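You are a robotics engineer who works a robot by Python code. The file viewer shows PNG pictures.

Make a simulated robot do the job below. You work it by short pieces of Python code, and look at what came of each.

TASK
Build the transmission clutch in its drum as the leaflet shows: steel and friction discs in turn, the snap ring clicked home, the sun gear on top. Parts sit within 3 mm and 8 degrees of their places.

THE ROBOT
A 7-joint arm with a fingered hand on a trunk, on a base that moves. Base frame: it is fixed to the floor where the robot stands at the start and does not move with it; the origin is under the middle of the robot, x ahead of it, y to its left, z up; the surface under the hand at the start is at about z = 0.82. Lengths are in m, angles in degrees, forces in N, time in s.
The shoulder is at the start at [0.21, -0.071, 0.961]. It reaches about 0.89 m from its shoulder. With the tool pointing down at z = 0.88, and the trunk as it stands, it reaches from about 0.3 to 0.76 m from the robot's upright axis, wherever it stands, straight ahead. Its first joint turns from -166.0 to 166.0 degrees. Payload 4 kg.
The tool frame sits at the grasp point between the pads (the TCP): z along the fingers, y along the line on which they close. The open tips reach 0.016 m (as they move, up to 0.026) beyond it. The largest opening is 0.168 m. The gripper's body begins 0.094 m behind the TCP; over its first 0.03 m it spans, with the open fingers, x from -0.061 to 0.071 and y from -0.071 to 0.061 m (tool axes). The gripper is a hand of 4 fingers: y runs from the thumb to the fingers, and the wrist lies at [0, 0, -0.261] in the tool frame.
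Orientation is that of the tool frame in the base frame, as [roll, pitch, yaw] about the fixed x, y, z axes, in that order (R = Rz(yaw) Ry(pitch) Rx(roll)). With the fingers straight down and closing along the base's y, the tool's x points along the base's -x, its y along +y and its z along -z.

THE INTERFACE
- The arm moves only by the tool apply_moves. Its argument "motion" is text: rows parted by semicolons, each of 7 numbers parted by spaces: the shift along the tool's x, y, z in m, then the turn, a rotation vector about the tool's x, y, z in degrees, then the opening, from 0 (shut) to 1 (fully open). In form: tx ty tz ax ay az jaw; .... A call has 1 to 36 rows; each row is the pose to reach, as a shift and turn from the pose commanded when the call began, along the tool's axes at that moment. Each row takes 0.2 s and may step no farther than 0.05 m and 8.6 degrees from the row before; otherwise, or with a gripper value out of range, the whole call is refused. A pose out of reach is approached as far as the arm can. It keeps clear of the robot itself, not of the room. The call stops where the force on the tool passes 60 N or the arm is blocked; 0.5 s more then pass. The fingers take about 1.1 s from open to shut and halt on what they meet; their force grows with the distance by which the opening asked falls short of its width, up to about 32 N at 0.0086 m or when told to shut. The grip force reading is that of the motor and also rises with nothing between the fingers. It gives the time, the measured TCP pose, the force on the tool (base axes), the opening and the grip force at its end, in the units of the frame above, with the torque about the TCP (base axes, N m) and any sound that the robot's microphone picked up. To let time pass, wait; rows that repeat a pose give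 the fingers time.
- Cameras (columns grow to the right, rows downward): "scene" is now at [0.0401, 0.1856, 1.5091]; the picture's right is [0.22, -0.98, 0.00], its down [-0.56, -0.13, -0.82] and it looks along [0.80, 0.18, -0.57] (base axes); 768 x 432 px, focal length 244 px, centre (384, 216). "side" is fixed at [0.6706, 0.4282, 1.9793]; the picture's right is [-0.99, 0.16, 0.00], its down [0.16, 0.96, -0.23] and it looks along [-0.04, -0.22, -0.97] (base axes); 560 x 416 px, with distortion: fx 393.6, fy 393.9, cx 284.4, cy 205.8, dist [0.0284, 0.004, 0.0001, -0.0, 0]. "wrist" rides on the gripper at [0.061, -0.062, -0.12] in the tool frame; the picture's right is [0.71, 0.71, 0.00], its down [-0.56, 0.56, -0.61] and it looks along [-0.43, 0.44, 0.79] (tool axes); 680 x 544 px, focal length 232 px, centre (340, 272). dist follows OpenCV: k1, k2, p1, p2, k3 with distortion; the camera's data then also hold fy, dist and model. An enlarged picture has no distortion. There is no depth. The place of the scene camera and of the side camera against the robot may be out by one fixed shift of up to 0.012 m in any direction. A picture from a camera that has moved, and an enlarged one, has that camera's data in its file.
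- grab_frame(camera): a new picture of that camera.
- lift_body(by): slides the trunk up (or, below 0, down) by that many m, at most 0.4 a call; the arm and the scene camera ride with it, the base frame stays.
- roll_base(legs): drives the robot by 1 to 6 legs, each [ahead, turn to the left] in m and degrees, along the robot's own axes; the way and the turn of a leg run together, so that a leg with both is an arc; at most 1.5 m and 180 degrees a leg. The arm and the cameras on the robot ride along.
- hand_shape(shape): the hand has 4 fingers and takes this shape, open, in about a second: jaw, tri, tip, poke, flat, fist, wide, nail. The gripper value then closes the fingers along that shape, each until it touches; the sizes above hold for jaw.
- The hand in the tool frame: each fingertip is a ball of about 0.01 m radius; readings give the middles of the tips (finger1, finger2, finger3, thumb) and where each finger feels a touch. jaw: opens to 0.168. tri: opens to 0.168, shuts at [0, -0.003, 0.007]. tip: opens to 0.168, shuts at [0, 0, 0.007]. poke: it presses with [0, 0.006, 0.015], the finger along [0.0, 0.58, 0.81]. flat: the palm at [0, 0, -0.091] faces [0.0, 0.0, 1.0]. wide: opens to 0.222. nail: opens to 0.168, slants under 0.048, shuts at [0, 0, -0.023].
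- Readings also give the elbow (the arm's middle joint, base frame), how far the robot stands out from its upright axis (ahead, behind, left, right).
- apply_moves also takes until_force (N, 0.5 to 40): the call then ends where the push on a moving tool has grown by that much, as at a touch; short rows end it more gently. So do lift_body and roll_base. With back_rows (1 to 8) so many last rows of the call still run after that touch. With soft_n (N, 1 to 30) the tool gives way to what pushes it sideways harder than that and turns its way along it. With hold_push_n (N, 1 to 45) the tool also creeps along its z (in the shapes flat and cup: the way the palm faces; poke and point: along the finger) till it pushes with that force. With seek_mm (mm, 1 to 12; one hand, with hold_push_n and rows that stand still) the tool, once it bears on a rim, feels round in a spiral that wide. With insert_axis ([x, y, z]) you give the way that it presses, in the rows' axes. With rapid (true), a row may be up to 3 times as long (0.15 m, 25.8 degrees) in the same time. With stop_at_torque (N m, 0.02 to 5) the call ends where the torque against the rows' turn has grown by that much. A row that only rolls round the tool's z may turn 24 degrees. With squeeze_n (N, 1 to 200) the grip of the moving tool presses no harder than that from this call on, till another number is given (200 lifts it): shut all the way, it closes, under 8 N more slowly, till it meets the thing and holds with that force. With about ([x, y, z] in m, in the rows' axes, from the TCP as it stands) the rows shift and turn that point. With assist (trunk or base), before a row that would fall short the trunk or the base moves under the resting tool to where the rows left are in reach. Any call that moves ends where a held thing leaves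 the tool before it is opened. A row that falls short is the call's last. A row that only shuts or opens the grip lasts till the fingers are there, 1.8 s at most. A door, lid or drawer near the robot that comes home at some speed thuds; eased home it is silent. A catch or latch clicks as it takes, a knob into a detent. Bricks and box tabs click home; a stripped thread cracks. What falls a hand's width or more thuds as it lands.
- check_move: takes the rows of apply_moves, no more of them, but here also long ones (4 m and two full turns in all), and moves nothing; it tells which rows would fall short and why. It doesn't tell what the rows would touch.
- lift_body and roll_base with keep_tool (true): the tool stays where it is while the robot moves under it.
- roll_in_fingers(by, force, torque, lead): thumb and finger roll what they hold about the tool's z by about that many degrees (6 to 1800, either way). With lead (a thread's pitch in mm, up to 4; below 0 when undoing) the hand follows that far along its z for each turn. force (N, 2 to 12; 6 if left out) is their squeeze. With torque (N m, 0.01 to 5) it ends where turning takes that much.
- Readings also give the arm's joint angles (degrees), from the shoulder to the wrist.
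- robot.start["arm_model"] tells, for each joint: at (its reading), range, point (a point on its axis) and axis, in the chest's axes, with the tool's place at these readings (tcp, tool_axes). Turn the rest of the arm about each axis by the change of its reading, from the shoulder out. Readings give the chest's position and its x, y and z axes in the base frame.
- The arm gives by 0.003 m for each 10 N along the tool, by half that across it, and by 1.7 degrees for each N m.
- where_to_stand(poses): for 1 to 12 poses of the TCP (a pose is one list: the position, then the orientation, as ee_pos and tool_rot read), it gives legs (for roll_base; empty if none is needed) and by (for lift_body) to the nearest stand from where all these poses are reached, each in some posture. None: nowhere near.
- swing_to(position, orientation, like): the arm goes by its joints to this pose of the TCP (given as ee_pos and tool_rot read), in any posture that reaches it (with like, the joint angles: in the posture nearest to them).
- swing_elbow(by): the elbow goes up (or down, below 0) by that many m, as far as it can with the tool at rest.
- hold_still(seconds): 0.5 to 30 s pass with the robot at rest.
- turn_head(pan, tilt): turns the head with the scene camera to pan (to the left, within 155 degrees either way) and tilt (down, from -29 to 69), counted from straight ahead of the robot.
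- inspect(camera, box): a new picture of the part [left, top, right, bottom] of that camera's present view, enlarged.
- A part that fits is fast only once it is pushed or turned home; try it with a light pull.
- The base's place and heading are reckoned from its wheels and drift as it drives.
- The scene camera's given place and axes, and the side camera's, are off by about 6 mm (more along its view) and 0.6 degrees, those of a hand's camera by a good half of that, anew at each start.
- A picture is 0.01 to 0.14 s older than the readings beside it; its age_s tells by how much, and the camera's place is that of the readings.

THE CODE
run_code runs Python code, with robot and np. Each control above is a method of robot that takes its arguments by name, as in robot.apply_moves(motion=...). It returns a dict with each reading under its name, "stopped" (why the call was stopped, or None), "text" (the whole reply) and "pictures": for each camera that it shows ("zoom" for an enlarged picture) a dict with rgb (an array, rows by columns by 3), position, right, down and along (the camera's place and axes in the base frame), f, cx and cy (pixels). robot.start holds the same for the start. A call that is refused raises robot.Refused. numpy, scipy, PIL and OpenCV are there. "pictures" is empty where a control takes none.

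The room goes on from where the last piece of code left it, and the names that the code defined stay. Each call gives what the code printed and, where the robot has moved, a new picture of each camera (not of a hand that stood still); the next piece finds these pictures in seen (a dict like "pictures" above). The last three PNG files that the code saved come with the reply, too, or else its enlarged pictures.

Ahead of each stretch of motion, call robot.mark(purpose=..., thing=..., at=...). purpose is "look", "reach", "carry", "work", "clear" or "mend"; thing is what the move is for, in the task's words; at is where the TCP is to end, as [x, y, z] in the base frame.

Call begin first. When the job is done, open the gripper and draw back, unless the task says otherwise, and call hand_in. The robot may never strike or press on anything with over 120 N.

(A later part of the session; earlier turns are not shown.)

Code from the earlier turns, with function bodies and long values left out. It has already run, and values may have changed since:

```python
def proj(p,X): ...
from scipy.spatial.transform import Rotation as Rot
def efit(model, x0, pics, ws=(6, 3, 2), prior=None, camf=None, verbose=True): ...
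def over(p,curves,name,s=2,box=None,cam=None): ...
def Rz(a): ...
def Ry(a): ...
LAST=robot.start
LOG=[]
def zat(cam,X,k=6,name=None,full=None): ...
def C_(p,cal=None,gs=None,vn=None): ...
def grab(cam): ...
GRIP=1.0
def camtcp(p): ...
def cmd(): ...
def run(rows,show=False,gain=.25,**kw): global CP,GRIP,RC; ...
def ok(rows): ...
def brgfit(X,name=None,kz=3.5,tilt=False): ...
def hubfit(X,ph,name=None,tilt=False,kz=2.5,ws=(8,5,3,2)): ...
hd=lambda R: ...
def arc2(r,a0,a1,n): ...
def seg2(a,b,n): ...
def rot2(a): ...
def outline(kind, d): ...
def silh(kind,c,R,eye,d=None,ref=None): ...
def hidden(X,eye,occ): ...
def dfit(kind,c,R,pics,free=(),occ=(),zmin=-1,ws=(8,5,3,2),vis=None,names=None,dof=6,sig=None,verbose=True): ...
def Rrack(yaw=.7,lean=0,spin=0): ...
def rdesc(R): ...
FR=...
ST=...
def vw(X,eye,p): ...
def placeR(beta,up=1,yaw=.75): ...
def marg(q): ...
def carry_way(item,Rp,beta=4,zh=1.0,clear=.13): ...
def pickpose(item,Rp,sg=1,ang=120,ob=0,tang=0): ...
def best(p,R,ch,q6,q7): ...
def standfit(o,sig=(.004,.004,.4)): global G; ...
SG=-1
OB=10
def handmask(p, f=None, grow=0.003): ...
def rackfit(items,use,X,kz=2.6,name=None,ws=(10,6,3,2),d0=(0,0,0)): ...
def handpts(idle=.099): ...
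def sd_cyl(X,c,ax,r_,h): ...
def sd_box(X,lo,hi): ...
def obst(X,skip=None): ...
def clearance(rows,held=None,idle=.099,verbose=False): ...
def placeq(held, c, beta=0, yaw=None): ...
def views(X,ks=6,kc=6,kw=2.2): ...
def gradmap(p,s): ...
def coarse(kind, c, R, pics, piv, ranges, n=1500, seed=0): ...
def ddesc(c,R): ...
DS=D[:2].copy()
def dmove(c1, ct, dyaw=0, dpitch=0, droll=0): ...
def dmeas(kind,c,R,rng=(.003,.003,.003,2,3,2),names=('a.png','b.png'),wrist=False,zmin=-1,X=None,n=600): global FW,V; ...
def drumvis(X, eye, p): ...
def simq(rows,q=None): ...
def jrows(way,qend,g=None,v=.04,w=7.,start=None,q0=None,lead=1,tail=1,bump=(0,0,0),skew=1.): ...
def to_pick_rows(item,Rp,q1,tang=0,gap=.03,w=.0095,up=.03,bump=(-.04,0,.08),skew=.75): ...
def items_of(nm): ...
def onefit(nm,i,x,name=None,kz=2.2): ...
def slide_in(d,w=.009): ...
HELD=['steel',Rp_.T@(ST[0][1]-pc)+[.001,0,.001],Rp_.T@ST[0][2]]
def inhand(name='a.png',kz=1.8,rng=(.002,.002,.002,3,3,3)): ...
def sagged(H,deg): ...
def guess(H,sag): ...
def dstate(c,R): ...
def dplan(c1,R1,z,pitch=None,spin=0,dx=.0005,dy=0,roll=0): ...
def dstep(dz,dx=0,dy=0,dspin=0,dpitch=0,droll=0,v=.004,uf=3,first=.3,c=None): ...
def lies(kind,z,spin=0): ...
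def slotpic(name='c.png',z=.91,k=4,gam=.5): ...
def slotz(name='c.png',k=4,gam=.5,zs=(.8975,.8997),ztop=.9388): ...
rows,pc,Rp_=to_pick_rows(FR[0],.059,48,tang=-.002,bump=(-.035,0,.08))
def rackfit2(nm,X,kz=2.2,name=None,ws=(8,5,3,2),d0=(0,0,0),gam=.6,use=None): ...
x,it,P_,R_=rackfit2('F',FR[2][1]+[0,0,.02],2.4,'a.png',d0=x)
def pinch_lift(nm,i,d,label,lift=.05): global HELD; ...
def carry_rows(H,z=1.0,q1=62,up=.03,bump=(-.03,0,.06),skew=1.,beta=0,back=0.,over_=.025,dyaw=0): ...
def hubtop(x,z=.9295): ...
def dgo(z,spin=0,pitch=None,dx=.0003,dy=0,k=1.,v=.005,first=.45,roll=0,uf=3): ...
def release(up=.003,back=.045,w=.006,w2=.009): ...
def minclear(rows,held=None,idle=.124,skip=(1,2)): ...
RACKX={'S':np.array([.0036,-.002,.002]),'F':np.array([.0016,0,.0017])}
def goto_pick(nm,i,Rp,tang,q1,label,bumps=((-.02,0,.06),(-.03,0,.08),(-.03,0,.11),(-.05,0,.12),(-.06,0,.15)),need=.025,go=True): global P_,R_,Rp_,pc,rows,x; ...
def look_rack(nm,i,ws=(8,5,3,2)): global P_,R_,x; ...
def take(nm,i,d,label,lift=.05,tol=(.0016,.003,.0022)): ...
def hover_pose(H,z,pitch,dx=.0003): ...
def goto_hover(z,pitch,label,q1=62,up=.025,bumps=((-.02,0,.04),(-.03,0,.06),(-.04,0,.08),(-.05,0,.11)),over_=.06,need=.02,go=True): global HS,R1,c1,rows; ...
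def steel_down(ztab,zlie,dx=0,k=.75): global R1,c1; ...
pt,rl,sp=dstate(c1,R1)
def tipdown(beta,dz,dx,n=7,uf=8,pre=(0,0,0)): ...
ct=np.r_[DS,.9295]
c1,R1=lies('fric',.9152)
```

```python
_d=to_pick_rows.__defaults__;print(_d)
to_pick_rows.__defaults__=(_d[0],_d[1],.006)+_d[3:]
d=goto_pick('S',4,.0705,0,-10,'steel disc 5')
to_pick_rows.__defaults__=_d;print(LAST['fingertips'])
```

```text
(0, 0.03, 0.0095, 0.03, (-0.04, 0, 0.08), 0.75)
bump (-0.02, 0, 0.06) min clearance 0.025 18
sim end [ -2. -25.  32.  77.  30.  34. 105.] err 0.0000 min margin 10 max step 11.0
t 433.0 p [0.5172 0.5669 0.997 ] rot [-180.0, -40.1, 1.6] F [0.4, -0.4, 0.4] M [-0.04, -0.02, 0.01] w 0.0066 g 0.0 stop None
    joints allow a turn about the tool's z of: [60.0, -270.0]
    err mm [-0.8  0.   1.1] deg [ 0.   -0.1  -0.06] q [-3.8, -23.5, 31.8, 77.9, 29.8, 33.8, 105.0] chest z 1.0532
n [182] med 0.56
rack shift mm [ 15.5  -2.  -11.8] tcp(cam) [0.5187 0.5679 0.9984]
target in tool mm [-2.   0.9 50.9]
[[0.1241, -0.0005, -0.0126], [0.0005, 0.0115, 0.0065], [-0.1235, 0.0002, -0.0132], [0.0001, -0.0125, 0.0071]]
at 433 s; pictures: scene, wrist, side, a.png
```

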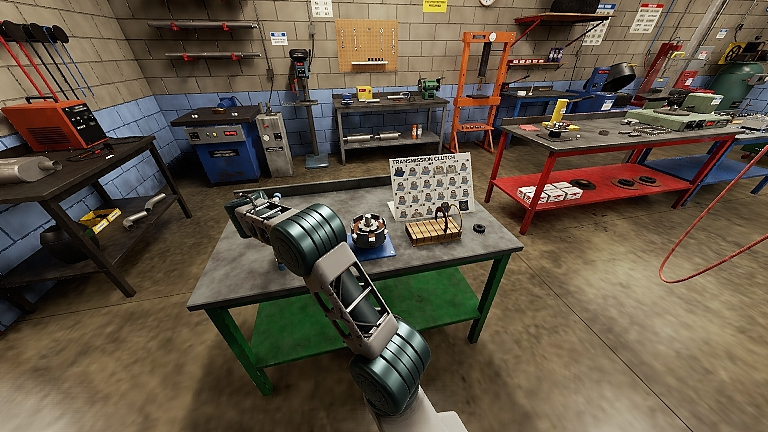

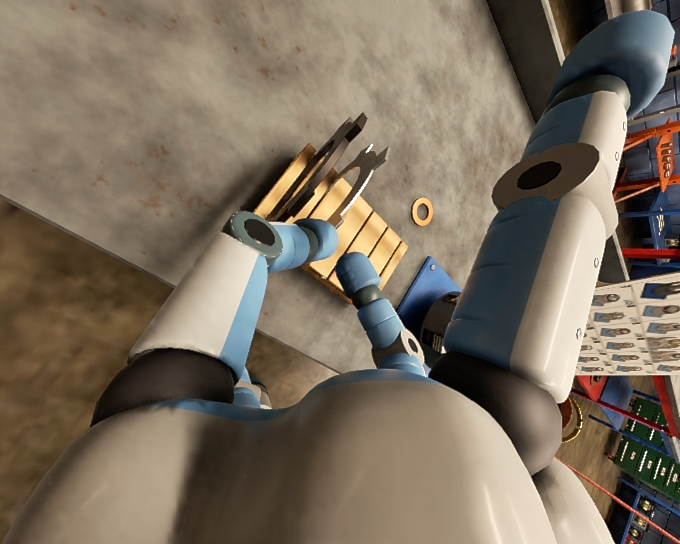

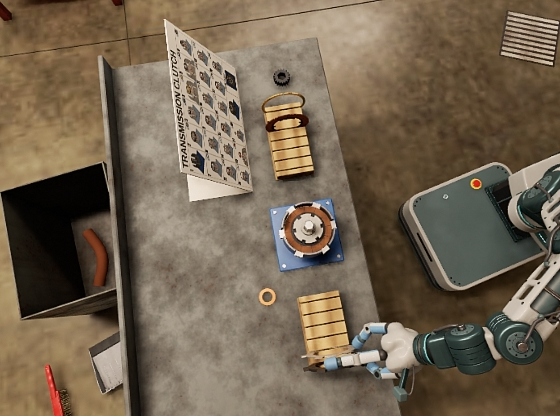

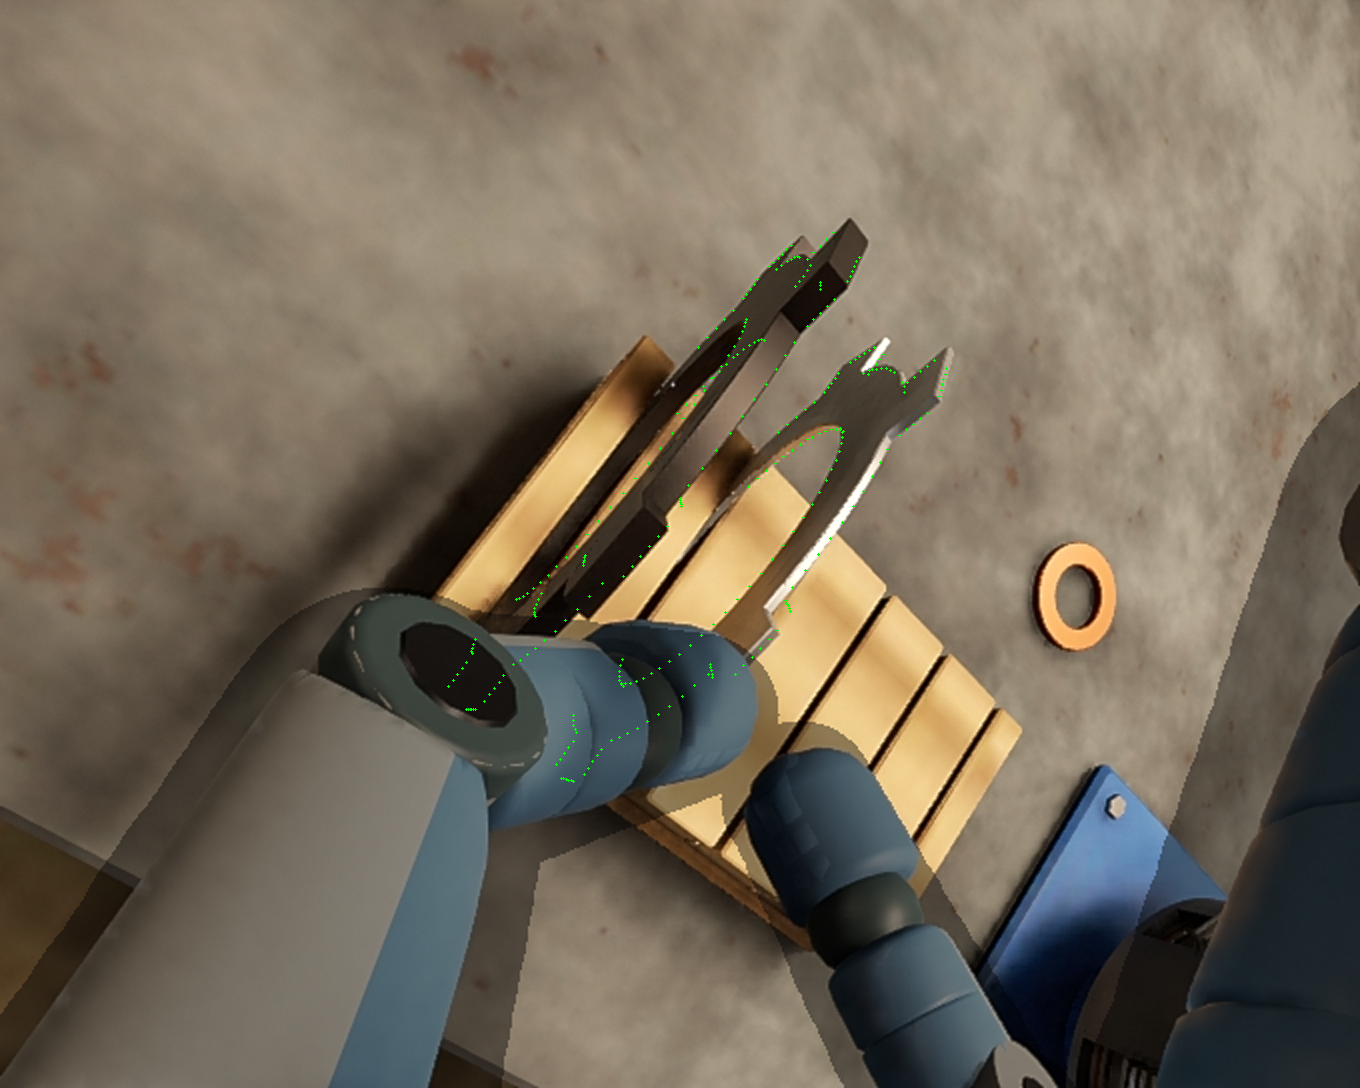

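```python
def rackfit(items,use,X,kz=2.6,name=None,ws=(10,6,3,2),d0=(0,0,0),sig=.004):
    f=grab('wrist');w=handmask(zat('wrist',X,kz,full=f),f);cam=C_(w);eye=cam['position'];Cs=[];d0=np.array(d0,float)
    for i in use:
        for Y in silh(*items[i],eye):
            q=proj(cam,Y+d0);m=(Y[:,2]>.871)&~hidden(Y,eye-d0,[it for j,it in enumerate(items) if j!=i and it is not None])&(q[:,0]>4)&(q[:,0]<676)&(q[:,1]>4)&(q[:,1]<540)
            idx=np.where(m)[0];Cs+=[Y[g] for g in np.split(idx,np.where(np.diff(idx)>1)[0]+1) if len(g)>2]
    v=np.array(X)-eye;v/=np.linalg.norm(v)
    x=efit(lambda x,_:[Y+x for Y in Cs],d0,[w],ws=ws,prior=lambda x:np.r_[(x-d0)/.004,(x-d0)@v/sig],verbose=True);P_,R_=camtcp(f);print('rack shift mm',(x*1000).round(1),'tcp(cam)',P_)
    if name:
        v=dict(w);v['rgb']=(np.asarray(w['rgb'])*np.where(w['mask'],1,.6)[...,None]).astype(np.uint8);over(v,[Y+x for Y in Cs],name,2,cam=cam)
    return x,P_,R_
def look_one(nm,i,ws=(8,5,3,2),use=None):
    global x,P_,R_
    L=ST if nm=='S' else FR
    x,P_,R_=rackfit(items_of(nm),use or [i],L[i][1]+[-.005,0,.03],2.8,'a.png',ws=ws,d0=RACKX[nm],sig=.0004)
    d=R_.T@(pc+x-P_);print('target in tool mm',(d*1000).round(1));return d
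d=look_one('S',4)
```

```text
n [21] med 0.33
rack shift mm [ 4.3 -2.8  3.7] tcp(cam) [0.5187 0.5679 0.9984]
target in tool mm [-0.7  1.5 31.8]
at 433 s; pictures: a.png
```

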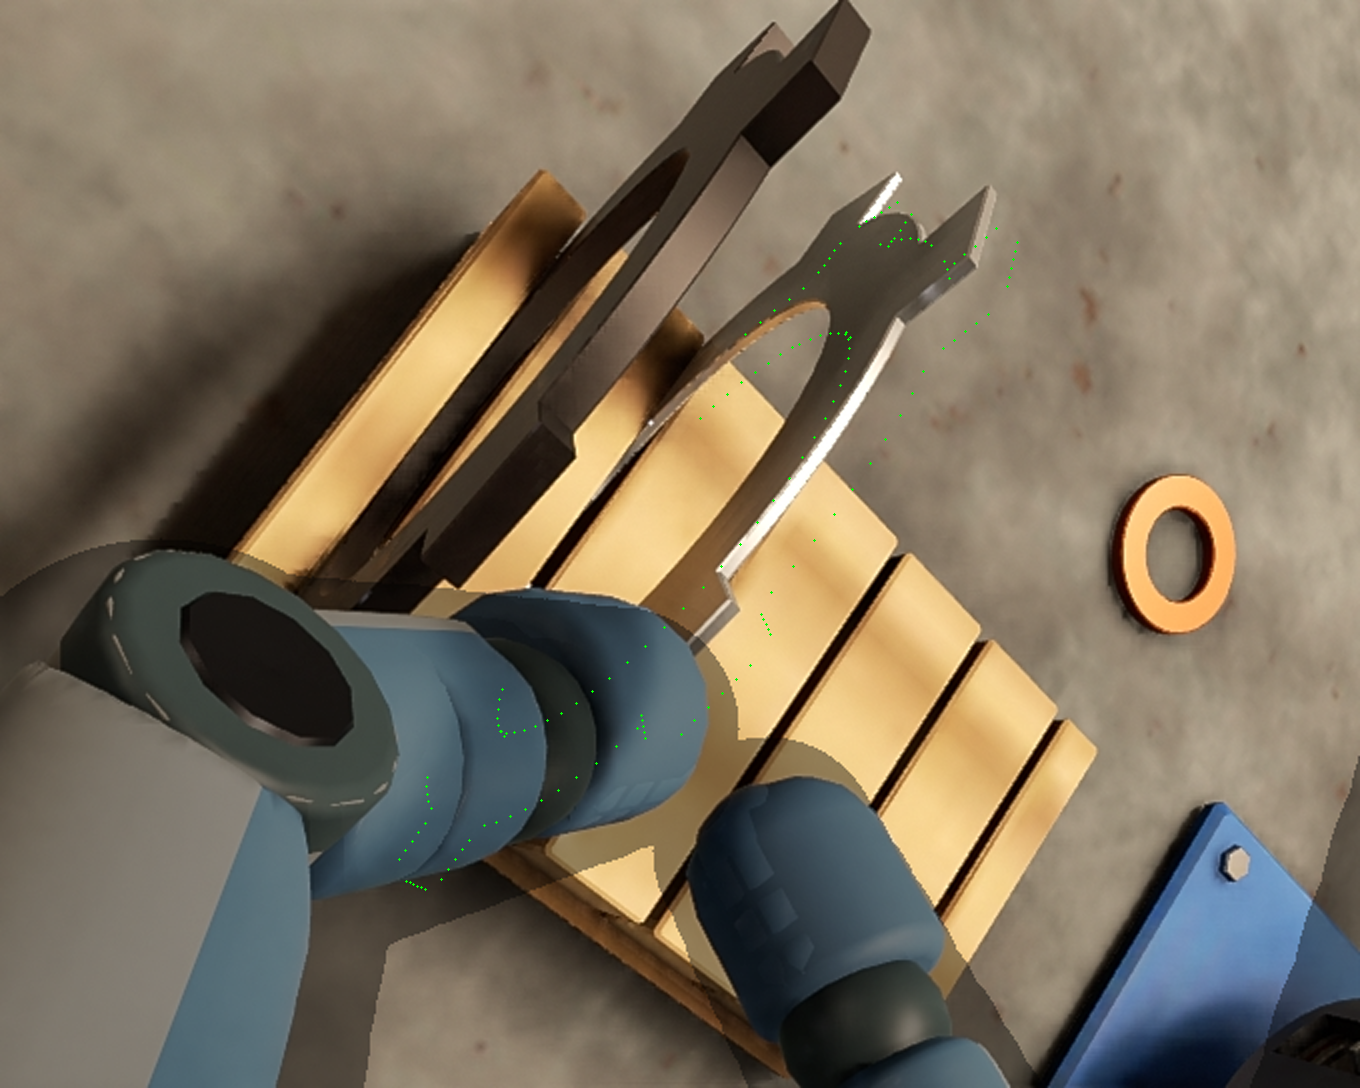

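```python
f=grab('wrist');w=zat('wrist',ST[3][1]+[0,0,-.03],2.0,full=f)
def slots(x): return [np.array([[it[1][0]+s,it[1][1]+.014*s,.866] for s in np.linspace(-.05,.05,30)])+x for it in ST]
over(w,slots(RACKX['S'])+[Y+RACKX['S'] for i in (4,5) for Y in silh(*ST[i],C_(w)['position'])],'a.png',2)
s=zat('side',ST[3][1],4);over(s,slots(0)+[Y for i in (4,5) for Y in silh(*ST[i],C_(s)['position'])],'b.png',2)
print(LAST['text']);print([ (l['clock'],l['wrist_force']) for l in LOG[-3:]])
```

```text
clock: 433.0
ee_pos: [0.5154, 0.6099, 0.997]
tool_rot: [-180.0, -40.1, 1.6]
wrist_force: [0.4, -0.4, 0.4]
ft_torque: [-0.04, -0.02, 0.01]
gripper_width: 0.0066
grip_force: 0.0
shape: tip
fingertips: [[0.1241, -0.0005, -0.0126], [0.0005, 0.0115, 0.0065], [-0.1235, 0.0002, -0.0132], [0.0001, -0.0125, 0.0071]]
joint angles: [-3.8, -23.5, 31.8, 77.9, 29.8, 33.8, 105.0]
elbow: [0.1192, 0.4549, 1.2555]
joints allow a turn about the tool's z of: [60.0, -270.0]
trunk travel left (down, up): [-0.536, 0.054]
robot x, y, heading: [-0.2217, 0.2749, 14.3]
stands out: [0.895, 0.259, 0.267, 0.267]
chest position: [-0.2232, 0.2739, 1.0532]
chest axes: [[0.9689, 0.2475, 0.0001], [-0.2475, 0.9689, -0.0001], [-0.0001, 0.0001, 1.0]]
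head pan, tilt: [-26.0, 34.9]
[(426.3, [2.1, 0.5, -1.5]), (428.9, [-0.6, 0.2, 0.5]), (433.0, [0.4, -0.4, 0.4])]
at 433 s; pictures: a.png, b.png
```

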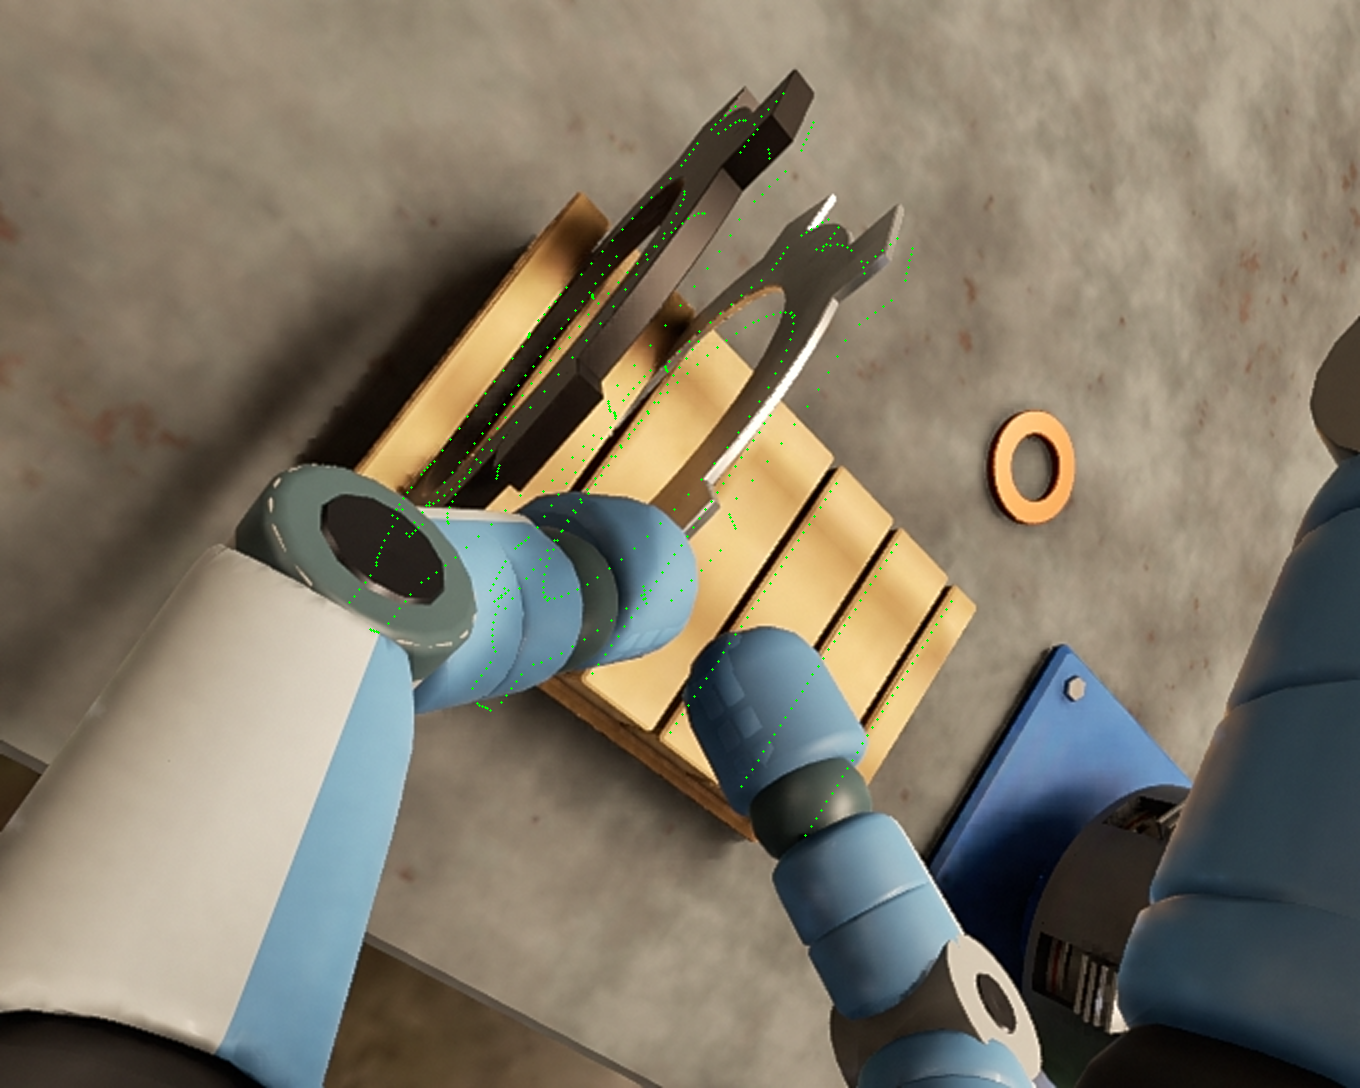

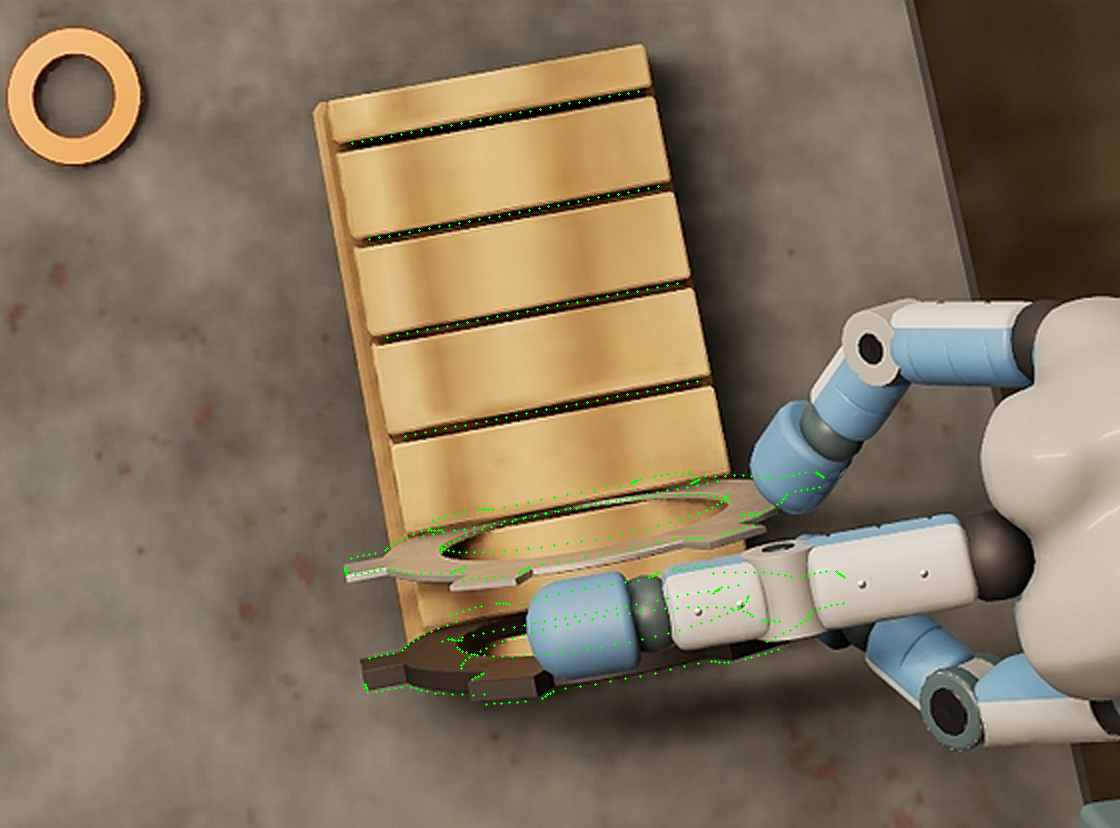

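```python
def leanfit(kind,c,R,pic,x0,sig,ws,occ=(),name=None):
    cam=C_(pic);eye=cam['position'];piv=c-[0,0,.07]
    def un(x): Q=Rot.from_rotvec(R[:,0]*x[3]*15).as_matrix();return piv+Q@(c-piv)+x[:3],Q@R
    c0,R0=un(x0);K=[]
    for Y in silh(kind,c0,R0,eye):
        q=proj(cam,Y);H,W=pic['rgb'].shape[:2];m=(Y[:,2]>.873)&~hidden(Y,eye,occ)&(q[:,0]>4)&(q[:,0]<W-4)&(q[:,1]>4)&(q[:,1]<H-4);idx=np.where(m)[0];K.append([g for g in np.split(idx,np.where(np.diff(idx)>1)[0]+1) if len(g)>2])
    def m(x,_=0): c1,R1=un(x);return [Y[g] for Y,G_ in zip(silh(kind,c1,R1,eye,None,(c0,R0)),K) for g in G_]
    v=c-eye;v/=np.linalg.norm(v);x0=np.array(x0,float)
    x=efit(m,x0,[pic],ws=ws,prior=lambda x:np.r_[(x-x0)/sig,(x[:3]-x0[:3])@v/.0004]);print((x[:3]*1000).round(1),'lean',np.degrees(x[3]*15).round(1))
    if name: over(pic,m(x),name,2)
    return [kind,*un(x)],x
s=handmask(zat('side',ST[4][1],6),f)
it,xs=leanfit('steel',ST[4][1],ST[4][2],s,[0,0,0,-.002],[.0005,.0005,.0005,.01],(8,5,3,2),name='b.png')
itp,xp=leanfit('plate',ST[5][1],ST[5][2],s,[0,0,0,0],[.0005,.0005,.0005,.01],(8,5,3,2),occ=[it])
w=handmask(zat('wrist',ST[4][1]+[-.005,0,.03],2.8,full=f),f)
itw,xw=leanfit('steel',it[1],it[2],w,[.004,0,.004,0],[.004,.004,.004,.0003],(20,12,8,5,3,2),name='a.png');P_,R_=camtcp(f)
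p2,R2=pickpose(itw,.0705,SG,ob=OB);d=R_.T@(p2-P_);print((d*1000).round(1))
```

```text
n [96] med 0.24
[0.2 0.1 0. ] lean -1.2
n [71] med 0.42
[0.1 0.1 0. ] lean 0.5
n [93] med 0.43
[4.  0.7 3.9] lean 0.2
[-0.5 -4.6 31.7]
at 433 s; pictures: b.png, a.png
```

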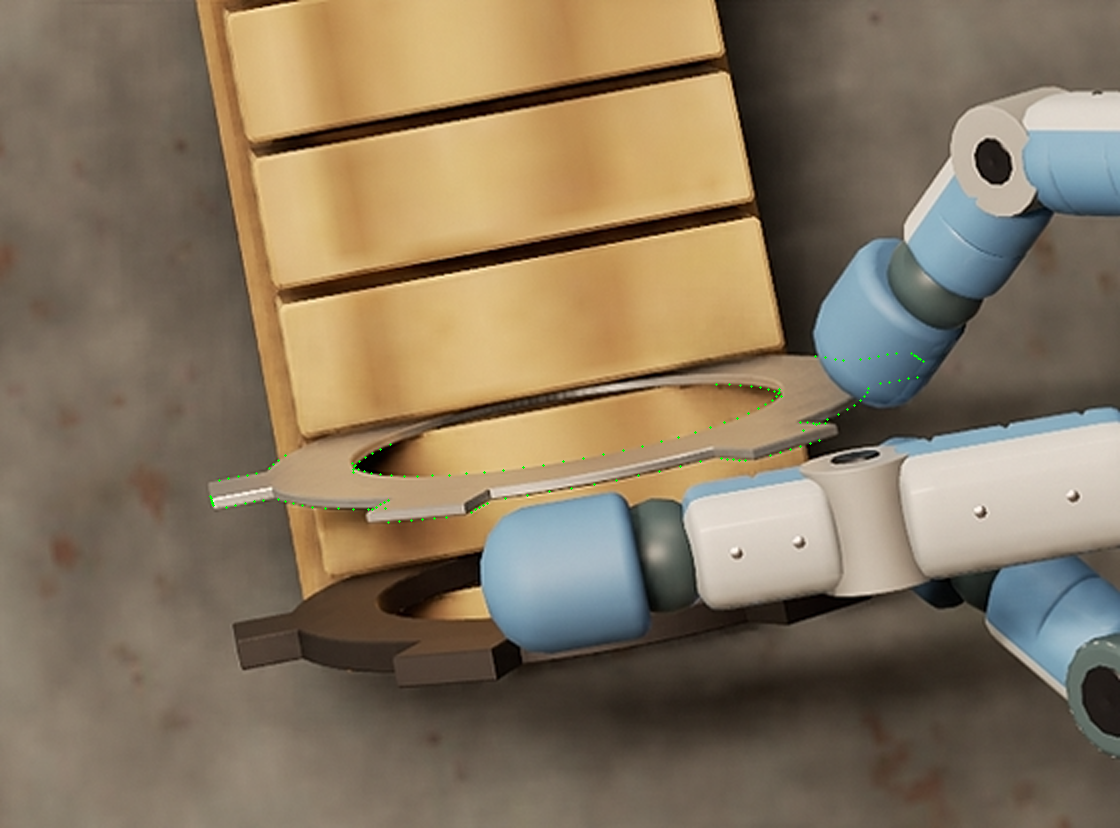

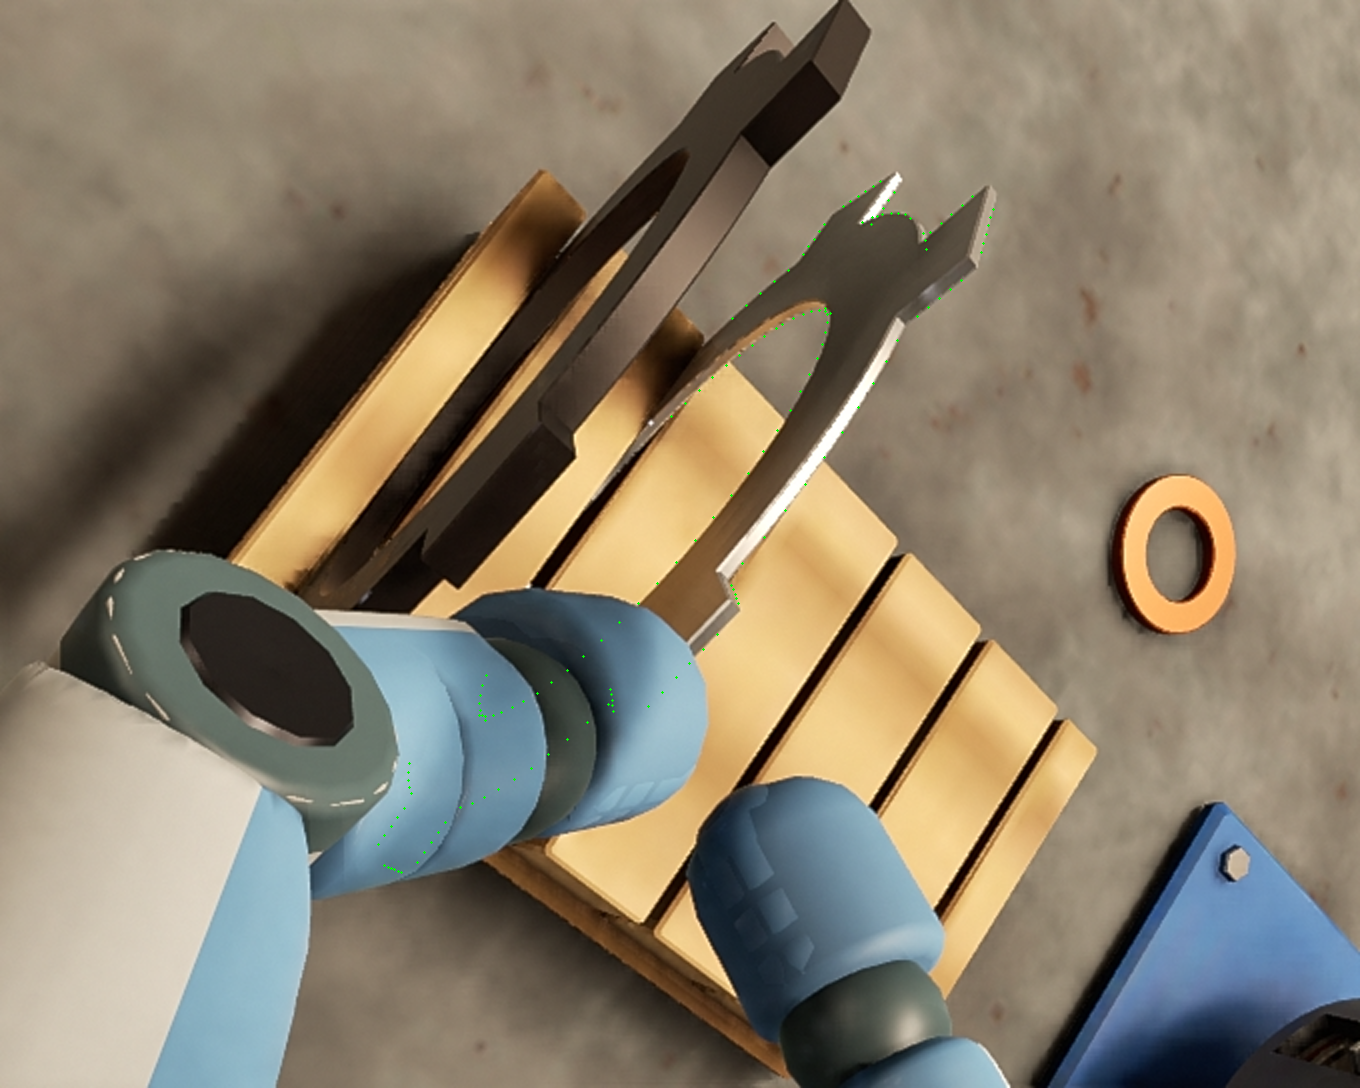

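```python
p0,R0=cmd();pts=[(-.0003,-.003,.005),(-.0004,-.004,.012),(-.0004,-.004,.018),(-.0004,-.0038,.0225),(-.0004,-.002,.0265),(-.0004,-.0005,.0295),(-.0004,0,.0305)]
r=run([(p0+R0@np.array(a),R0,GRIP) for a in pts],until_force=2.5,show=True)
f=grab('wrist');w=handmask(zat('wrist',ST[4][1]+[-.005,0,.03],2.4,full=f),f)
itw,xw=leanfit('steel',ST[4][1],ST[4][2],w,[.004,0,.004,0],[.004,.004,.004,.002],(20,12,8,5,3,2),name='a.png');P_,R_=camtcp(f)
p2,R2=pickpose(itw,.0705,SG,ob=OB);d=R_.T@(p2-P_);print((d*1000).round(1));x=xw[:3]
```

```text
t 434.9 p [0.537  0.5662 0.9731] rot [-180.0, -40.1, 1.6] F [-0.1, 0.3, 0.0] M [0.02, -0.01, -0.03] w 0.0066 g 0.1 stop None
    joints allow a turn about the tool's z of: [60.0, -270.0]
    err mm [-0.2 -1.   0.5] deg [ 0.   -0.07 -0.05] q [-3.4, -22.0, 36.7, 74.9, 27.8, 31.7, 105.5] chest z 1.0532
    tips [[0.1241, -0.0005, -0.0126], [0.0005, 0.0115, 0.0065], [-0.1235, 0.0002, -0.0132], [0.0001, -0.0125, 0.0071]]
n [88] med 0.53
[ 2.7 -1.7  4.2] lean -0.5
[ 0.7 -2.4 -0.9]
at 435 s; pictures: scene, wrist, side, a.png
```

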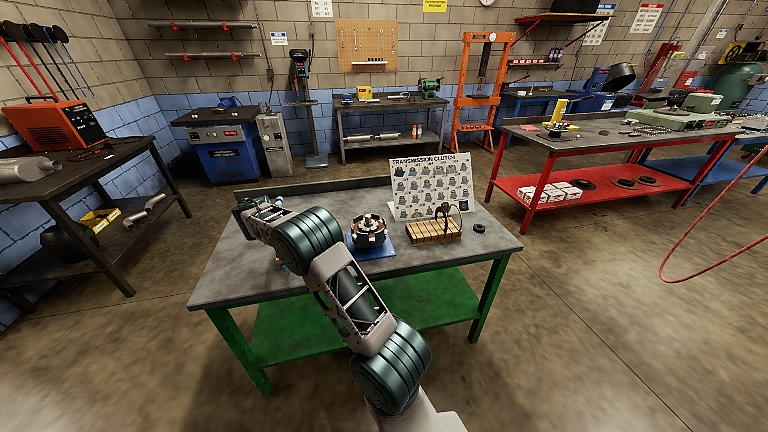

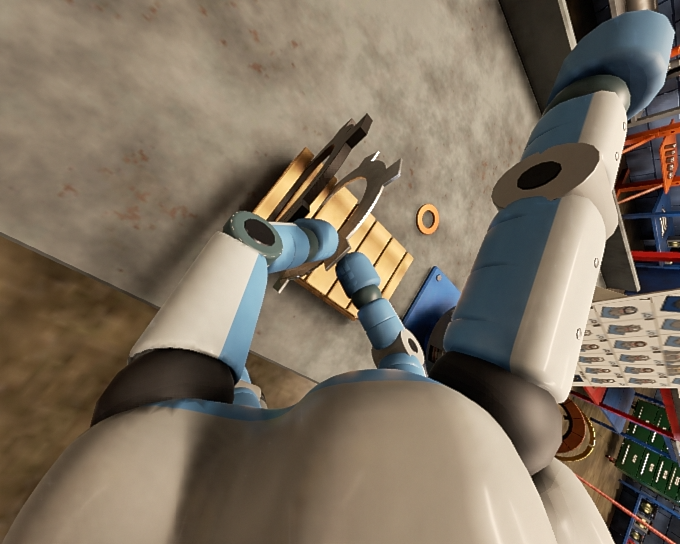

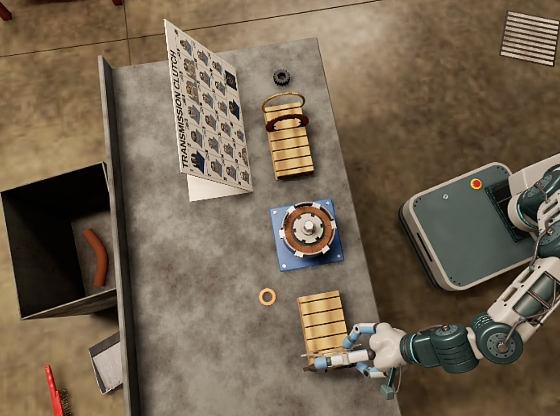

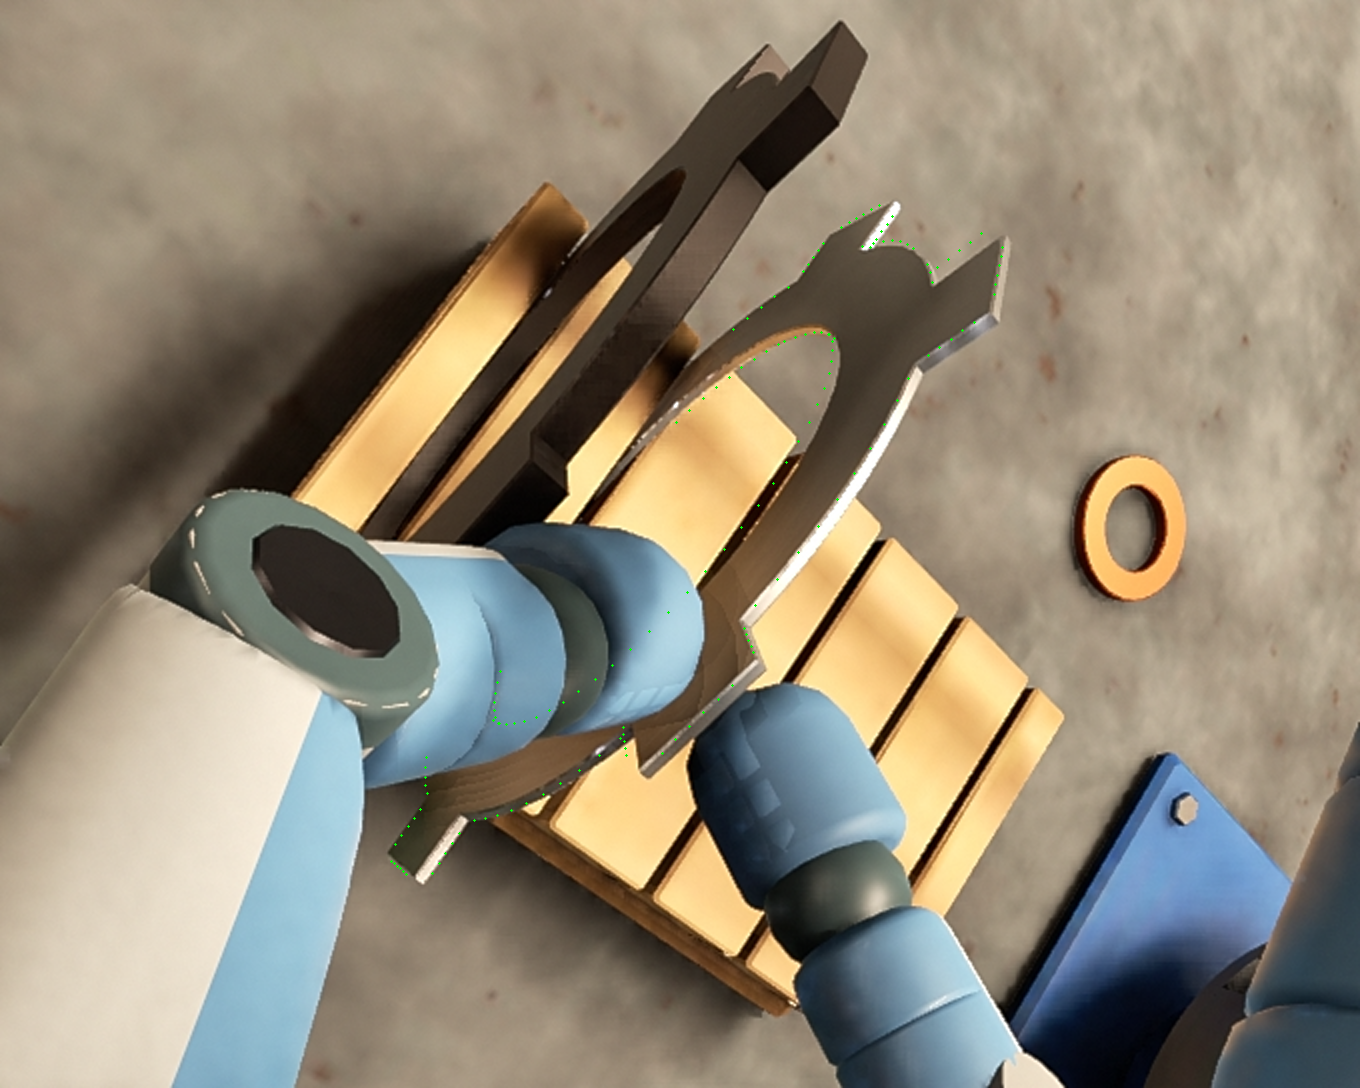

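```python
r=pinch_lift('S',4,[0,0,0],'steel disc 5',.055)
h=inhand()
hover_pose.__defaults__=(-.0007,)
goto_hover(.967,10,'steel disc 5',go=False,need=.028)
```

```text
t 436.7 p [0.5374 0.5661 0.9726] rot [179.9, -40.1, 1.6] F [0.1, -0.4, -0.5] M [0.01, -0.01, -0.01] w 0.0012 g 30.0 stop None
    mean force: [0.13, 0.06, -0.04]
    touch: [-, [0.0004, 0.0022, 0.0042], -, [0.0002, -0.0002, 0.0052]]
    joints allow a turn about the tool's z of: [60.0, -270.0]
    err mm [ 0.3 -0.8 -0.1] deg [-0.08 -0.06 -0.1 ] q [-3.4, -22.0, 36.7, 74.9, 27.7, 31.7, 105.5] chest z 1.0531
    tips [[0.1057, 0.0, 0.0016], [0.0003, 0.0082, 0.0041], [-0.1035, 0.0006, 0.0018], [-0.0003, -0.006, 0.0052]]
held centre [-11.4  -0.   74.9]
t 438.3 p [0.538  0.5676 1.0271] rot [-180.0, -39.9, 1.7] F [0.4, -0.3, -0.5] M [0.01, 0.06, -0.06] w 0.0011 g 29.8 stop None
    touch: [-, [-0.0008, 0.0023, 0.0049], -, [0.0005, 0.0, 0.0049]]
    joints allow a turn about the tool's z of: [70.0, -270.0]
    err mm [ 0.8  0.9 -0.6] deg [0.02 0.16 0.09] q [-5.9, -19.2, 34.7, 66.9, 31.0, 40.5, 99.3] chest z 1.0531
    tips [[0.0989, 0.0002, 0.0049], [0.0003, 0.0082, 0.0041], [-0.0969, -0.0001, 0.0054], [-0.0003, -0.006, 0.0052]]
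n [64] med 0.49
in hand [-12.6  -0.5  77.5] turn [-0.2  5.  -2.3]
bump (-0.02, 0, 0.04) min clearance 0.029 24
sim end [ 70. -64.  46. 116. -20. -76. -20.] err 0.0000 min margin 23 max step 8.0
at 438 s; pictures: scene, wrist, side, a.png
```

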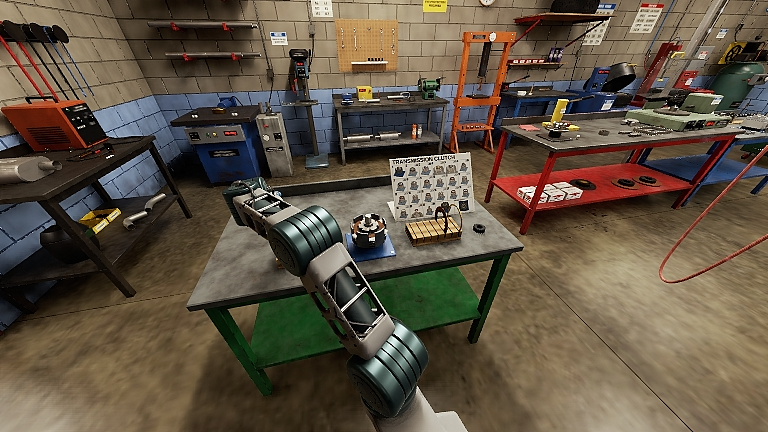

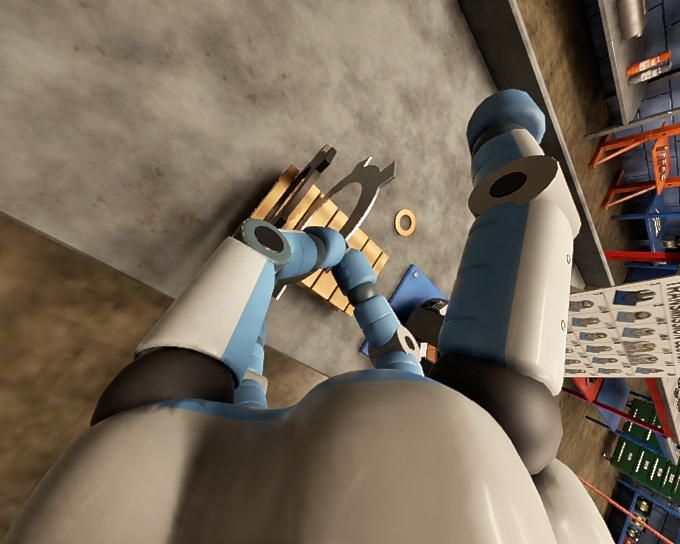

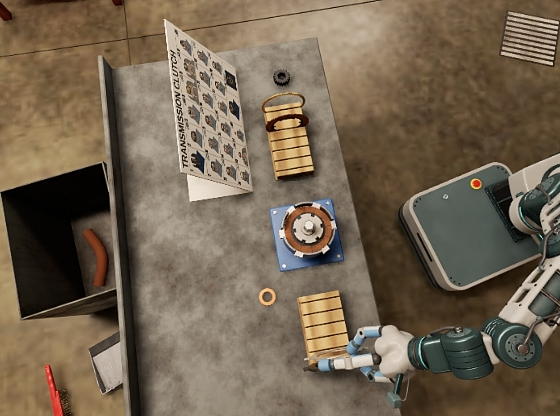

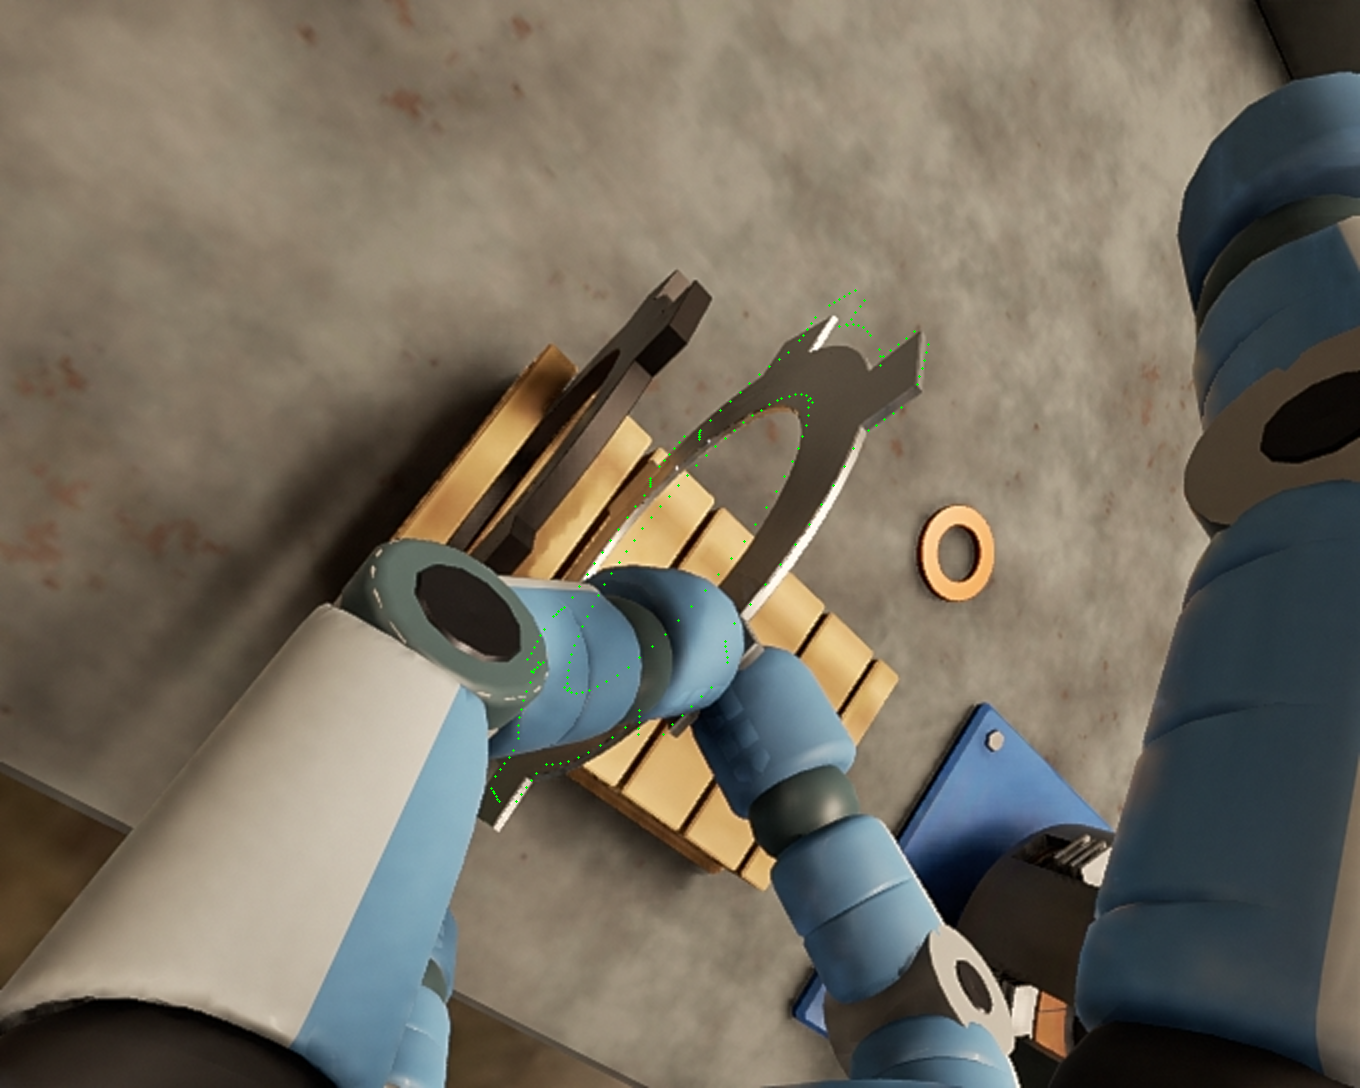

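```python
HELD[1]=np.array([-.0115,0,.0765])
goto_hover(.967,10,'steel disc 5',need=.028)
pt,rl,sp=dstate(c1,R1)
if abs(c1[:2]-DS).max()<.007 and abs(sp)<4 and 6<pt<14 and c1[2]>.958:
    ct,Rd=dgo(.943,spin=0,k=.75,v=.004,first=.35)
    c1,R1=dmeas('steel',ct,Rd,[.003,.003,.004,3,5,2],X=ct)
```

```text
bump (-0.02, 0, 0.04) min clearance 0.029 24
sim end [ 70. -65.  45. 117. -20. -76. -21.] err 0.0000 min margin 23 max step 8.0
t 443.5 p [0.5006 0.2504 0.9769] rot [85.4, 1.0, 103.8] F [0.6, -0.3, -0.6] M [-0.01, 0.09, 0.0] w 0.0011 g 29.8 stop None
    touch: [-, [0.0002, 0.0032, 0.0048], -, [-0.0002, 0.0001, 0.0058]]
    joints allow a turn about the tool's z of: [250.0, -250.0]
    err mm [-2.2  0.9  0.6] deg [0.06 0.29 0.03] q [69.8, -63.6, 45.2, 117.6, -24.8, -76.3, -24.7] chest z 1.0532
n [210, 184] med 0.44
steel centre-drum mm [-3.  -0.3] z 0.9674 pitch(far down) 9.8 roll(left down) 0.4 spin -0.0
   lower ball [0.5048 0.2489 0.9743] off slot middle mm -1.1 in-hand centre [-13.5 -18.7  74. ]
t 445.3 p [0.5044 0.25   0.9512] rot [85.2, 1.2, 103.7] F [0.4, -0.6, -1.9] M [0.0, 0.1, 0.01] w 0.0011 g 30.1 stop None
    touch: [-, [-0.0001, 0.0037, 0.0034], -, [-0.0003, -0.0006, 0.006]]
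    joints allow a turn about the tool's z of: [250.0, -250.0]
    err mm [-0.3  0.1 -0.8] deg [-0.11 -0.02 -0.08] q [72.4, -66.8, 51.4, 112.5, -24.6, -77.6, -24.8] chest z 1.0531
n [208, 154] med 0.45
steel centre-drum mm [ 1.2 -0. ] z 0.9443 pitch(far down) 10.0 roll(left down) 0.6 spin 0.1
   lower ball [0.5102 0.2498 0.9497] off slot middle mm -1.5 in-hand centre [-13.7 -17.4  72.7]
at 445 s; pictures: scene, wrist, side, a.png, b.png
```

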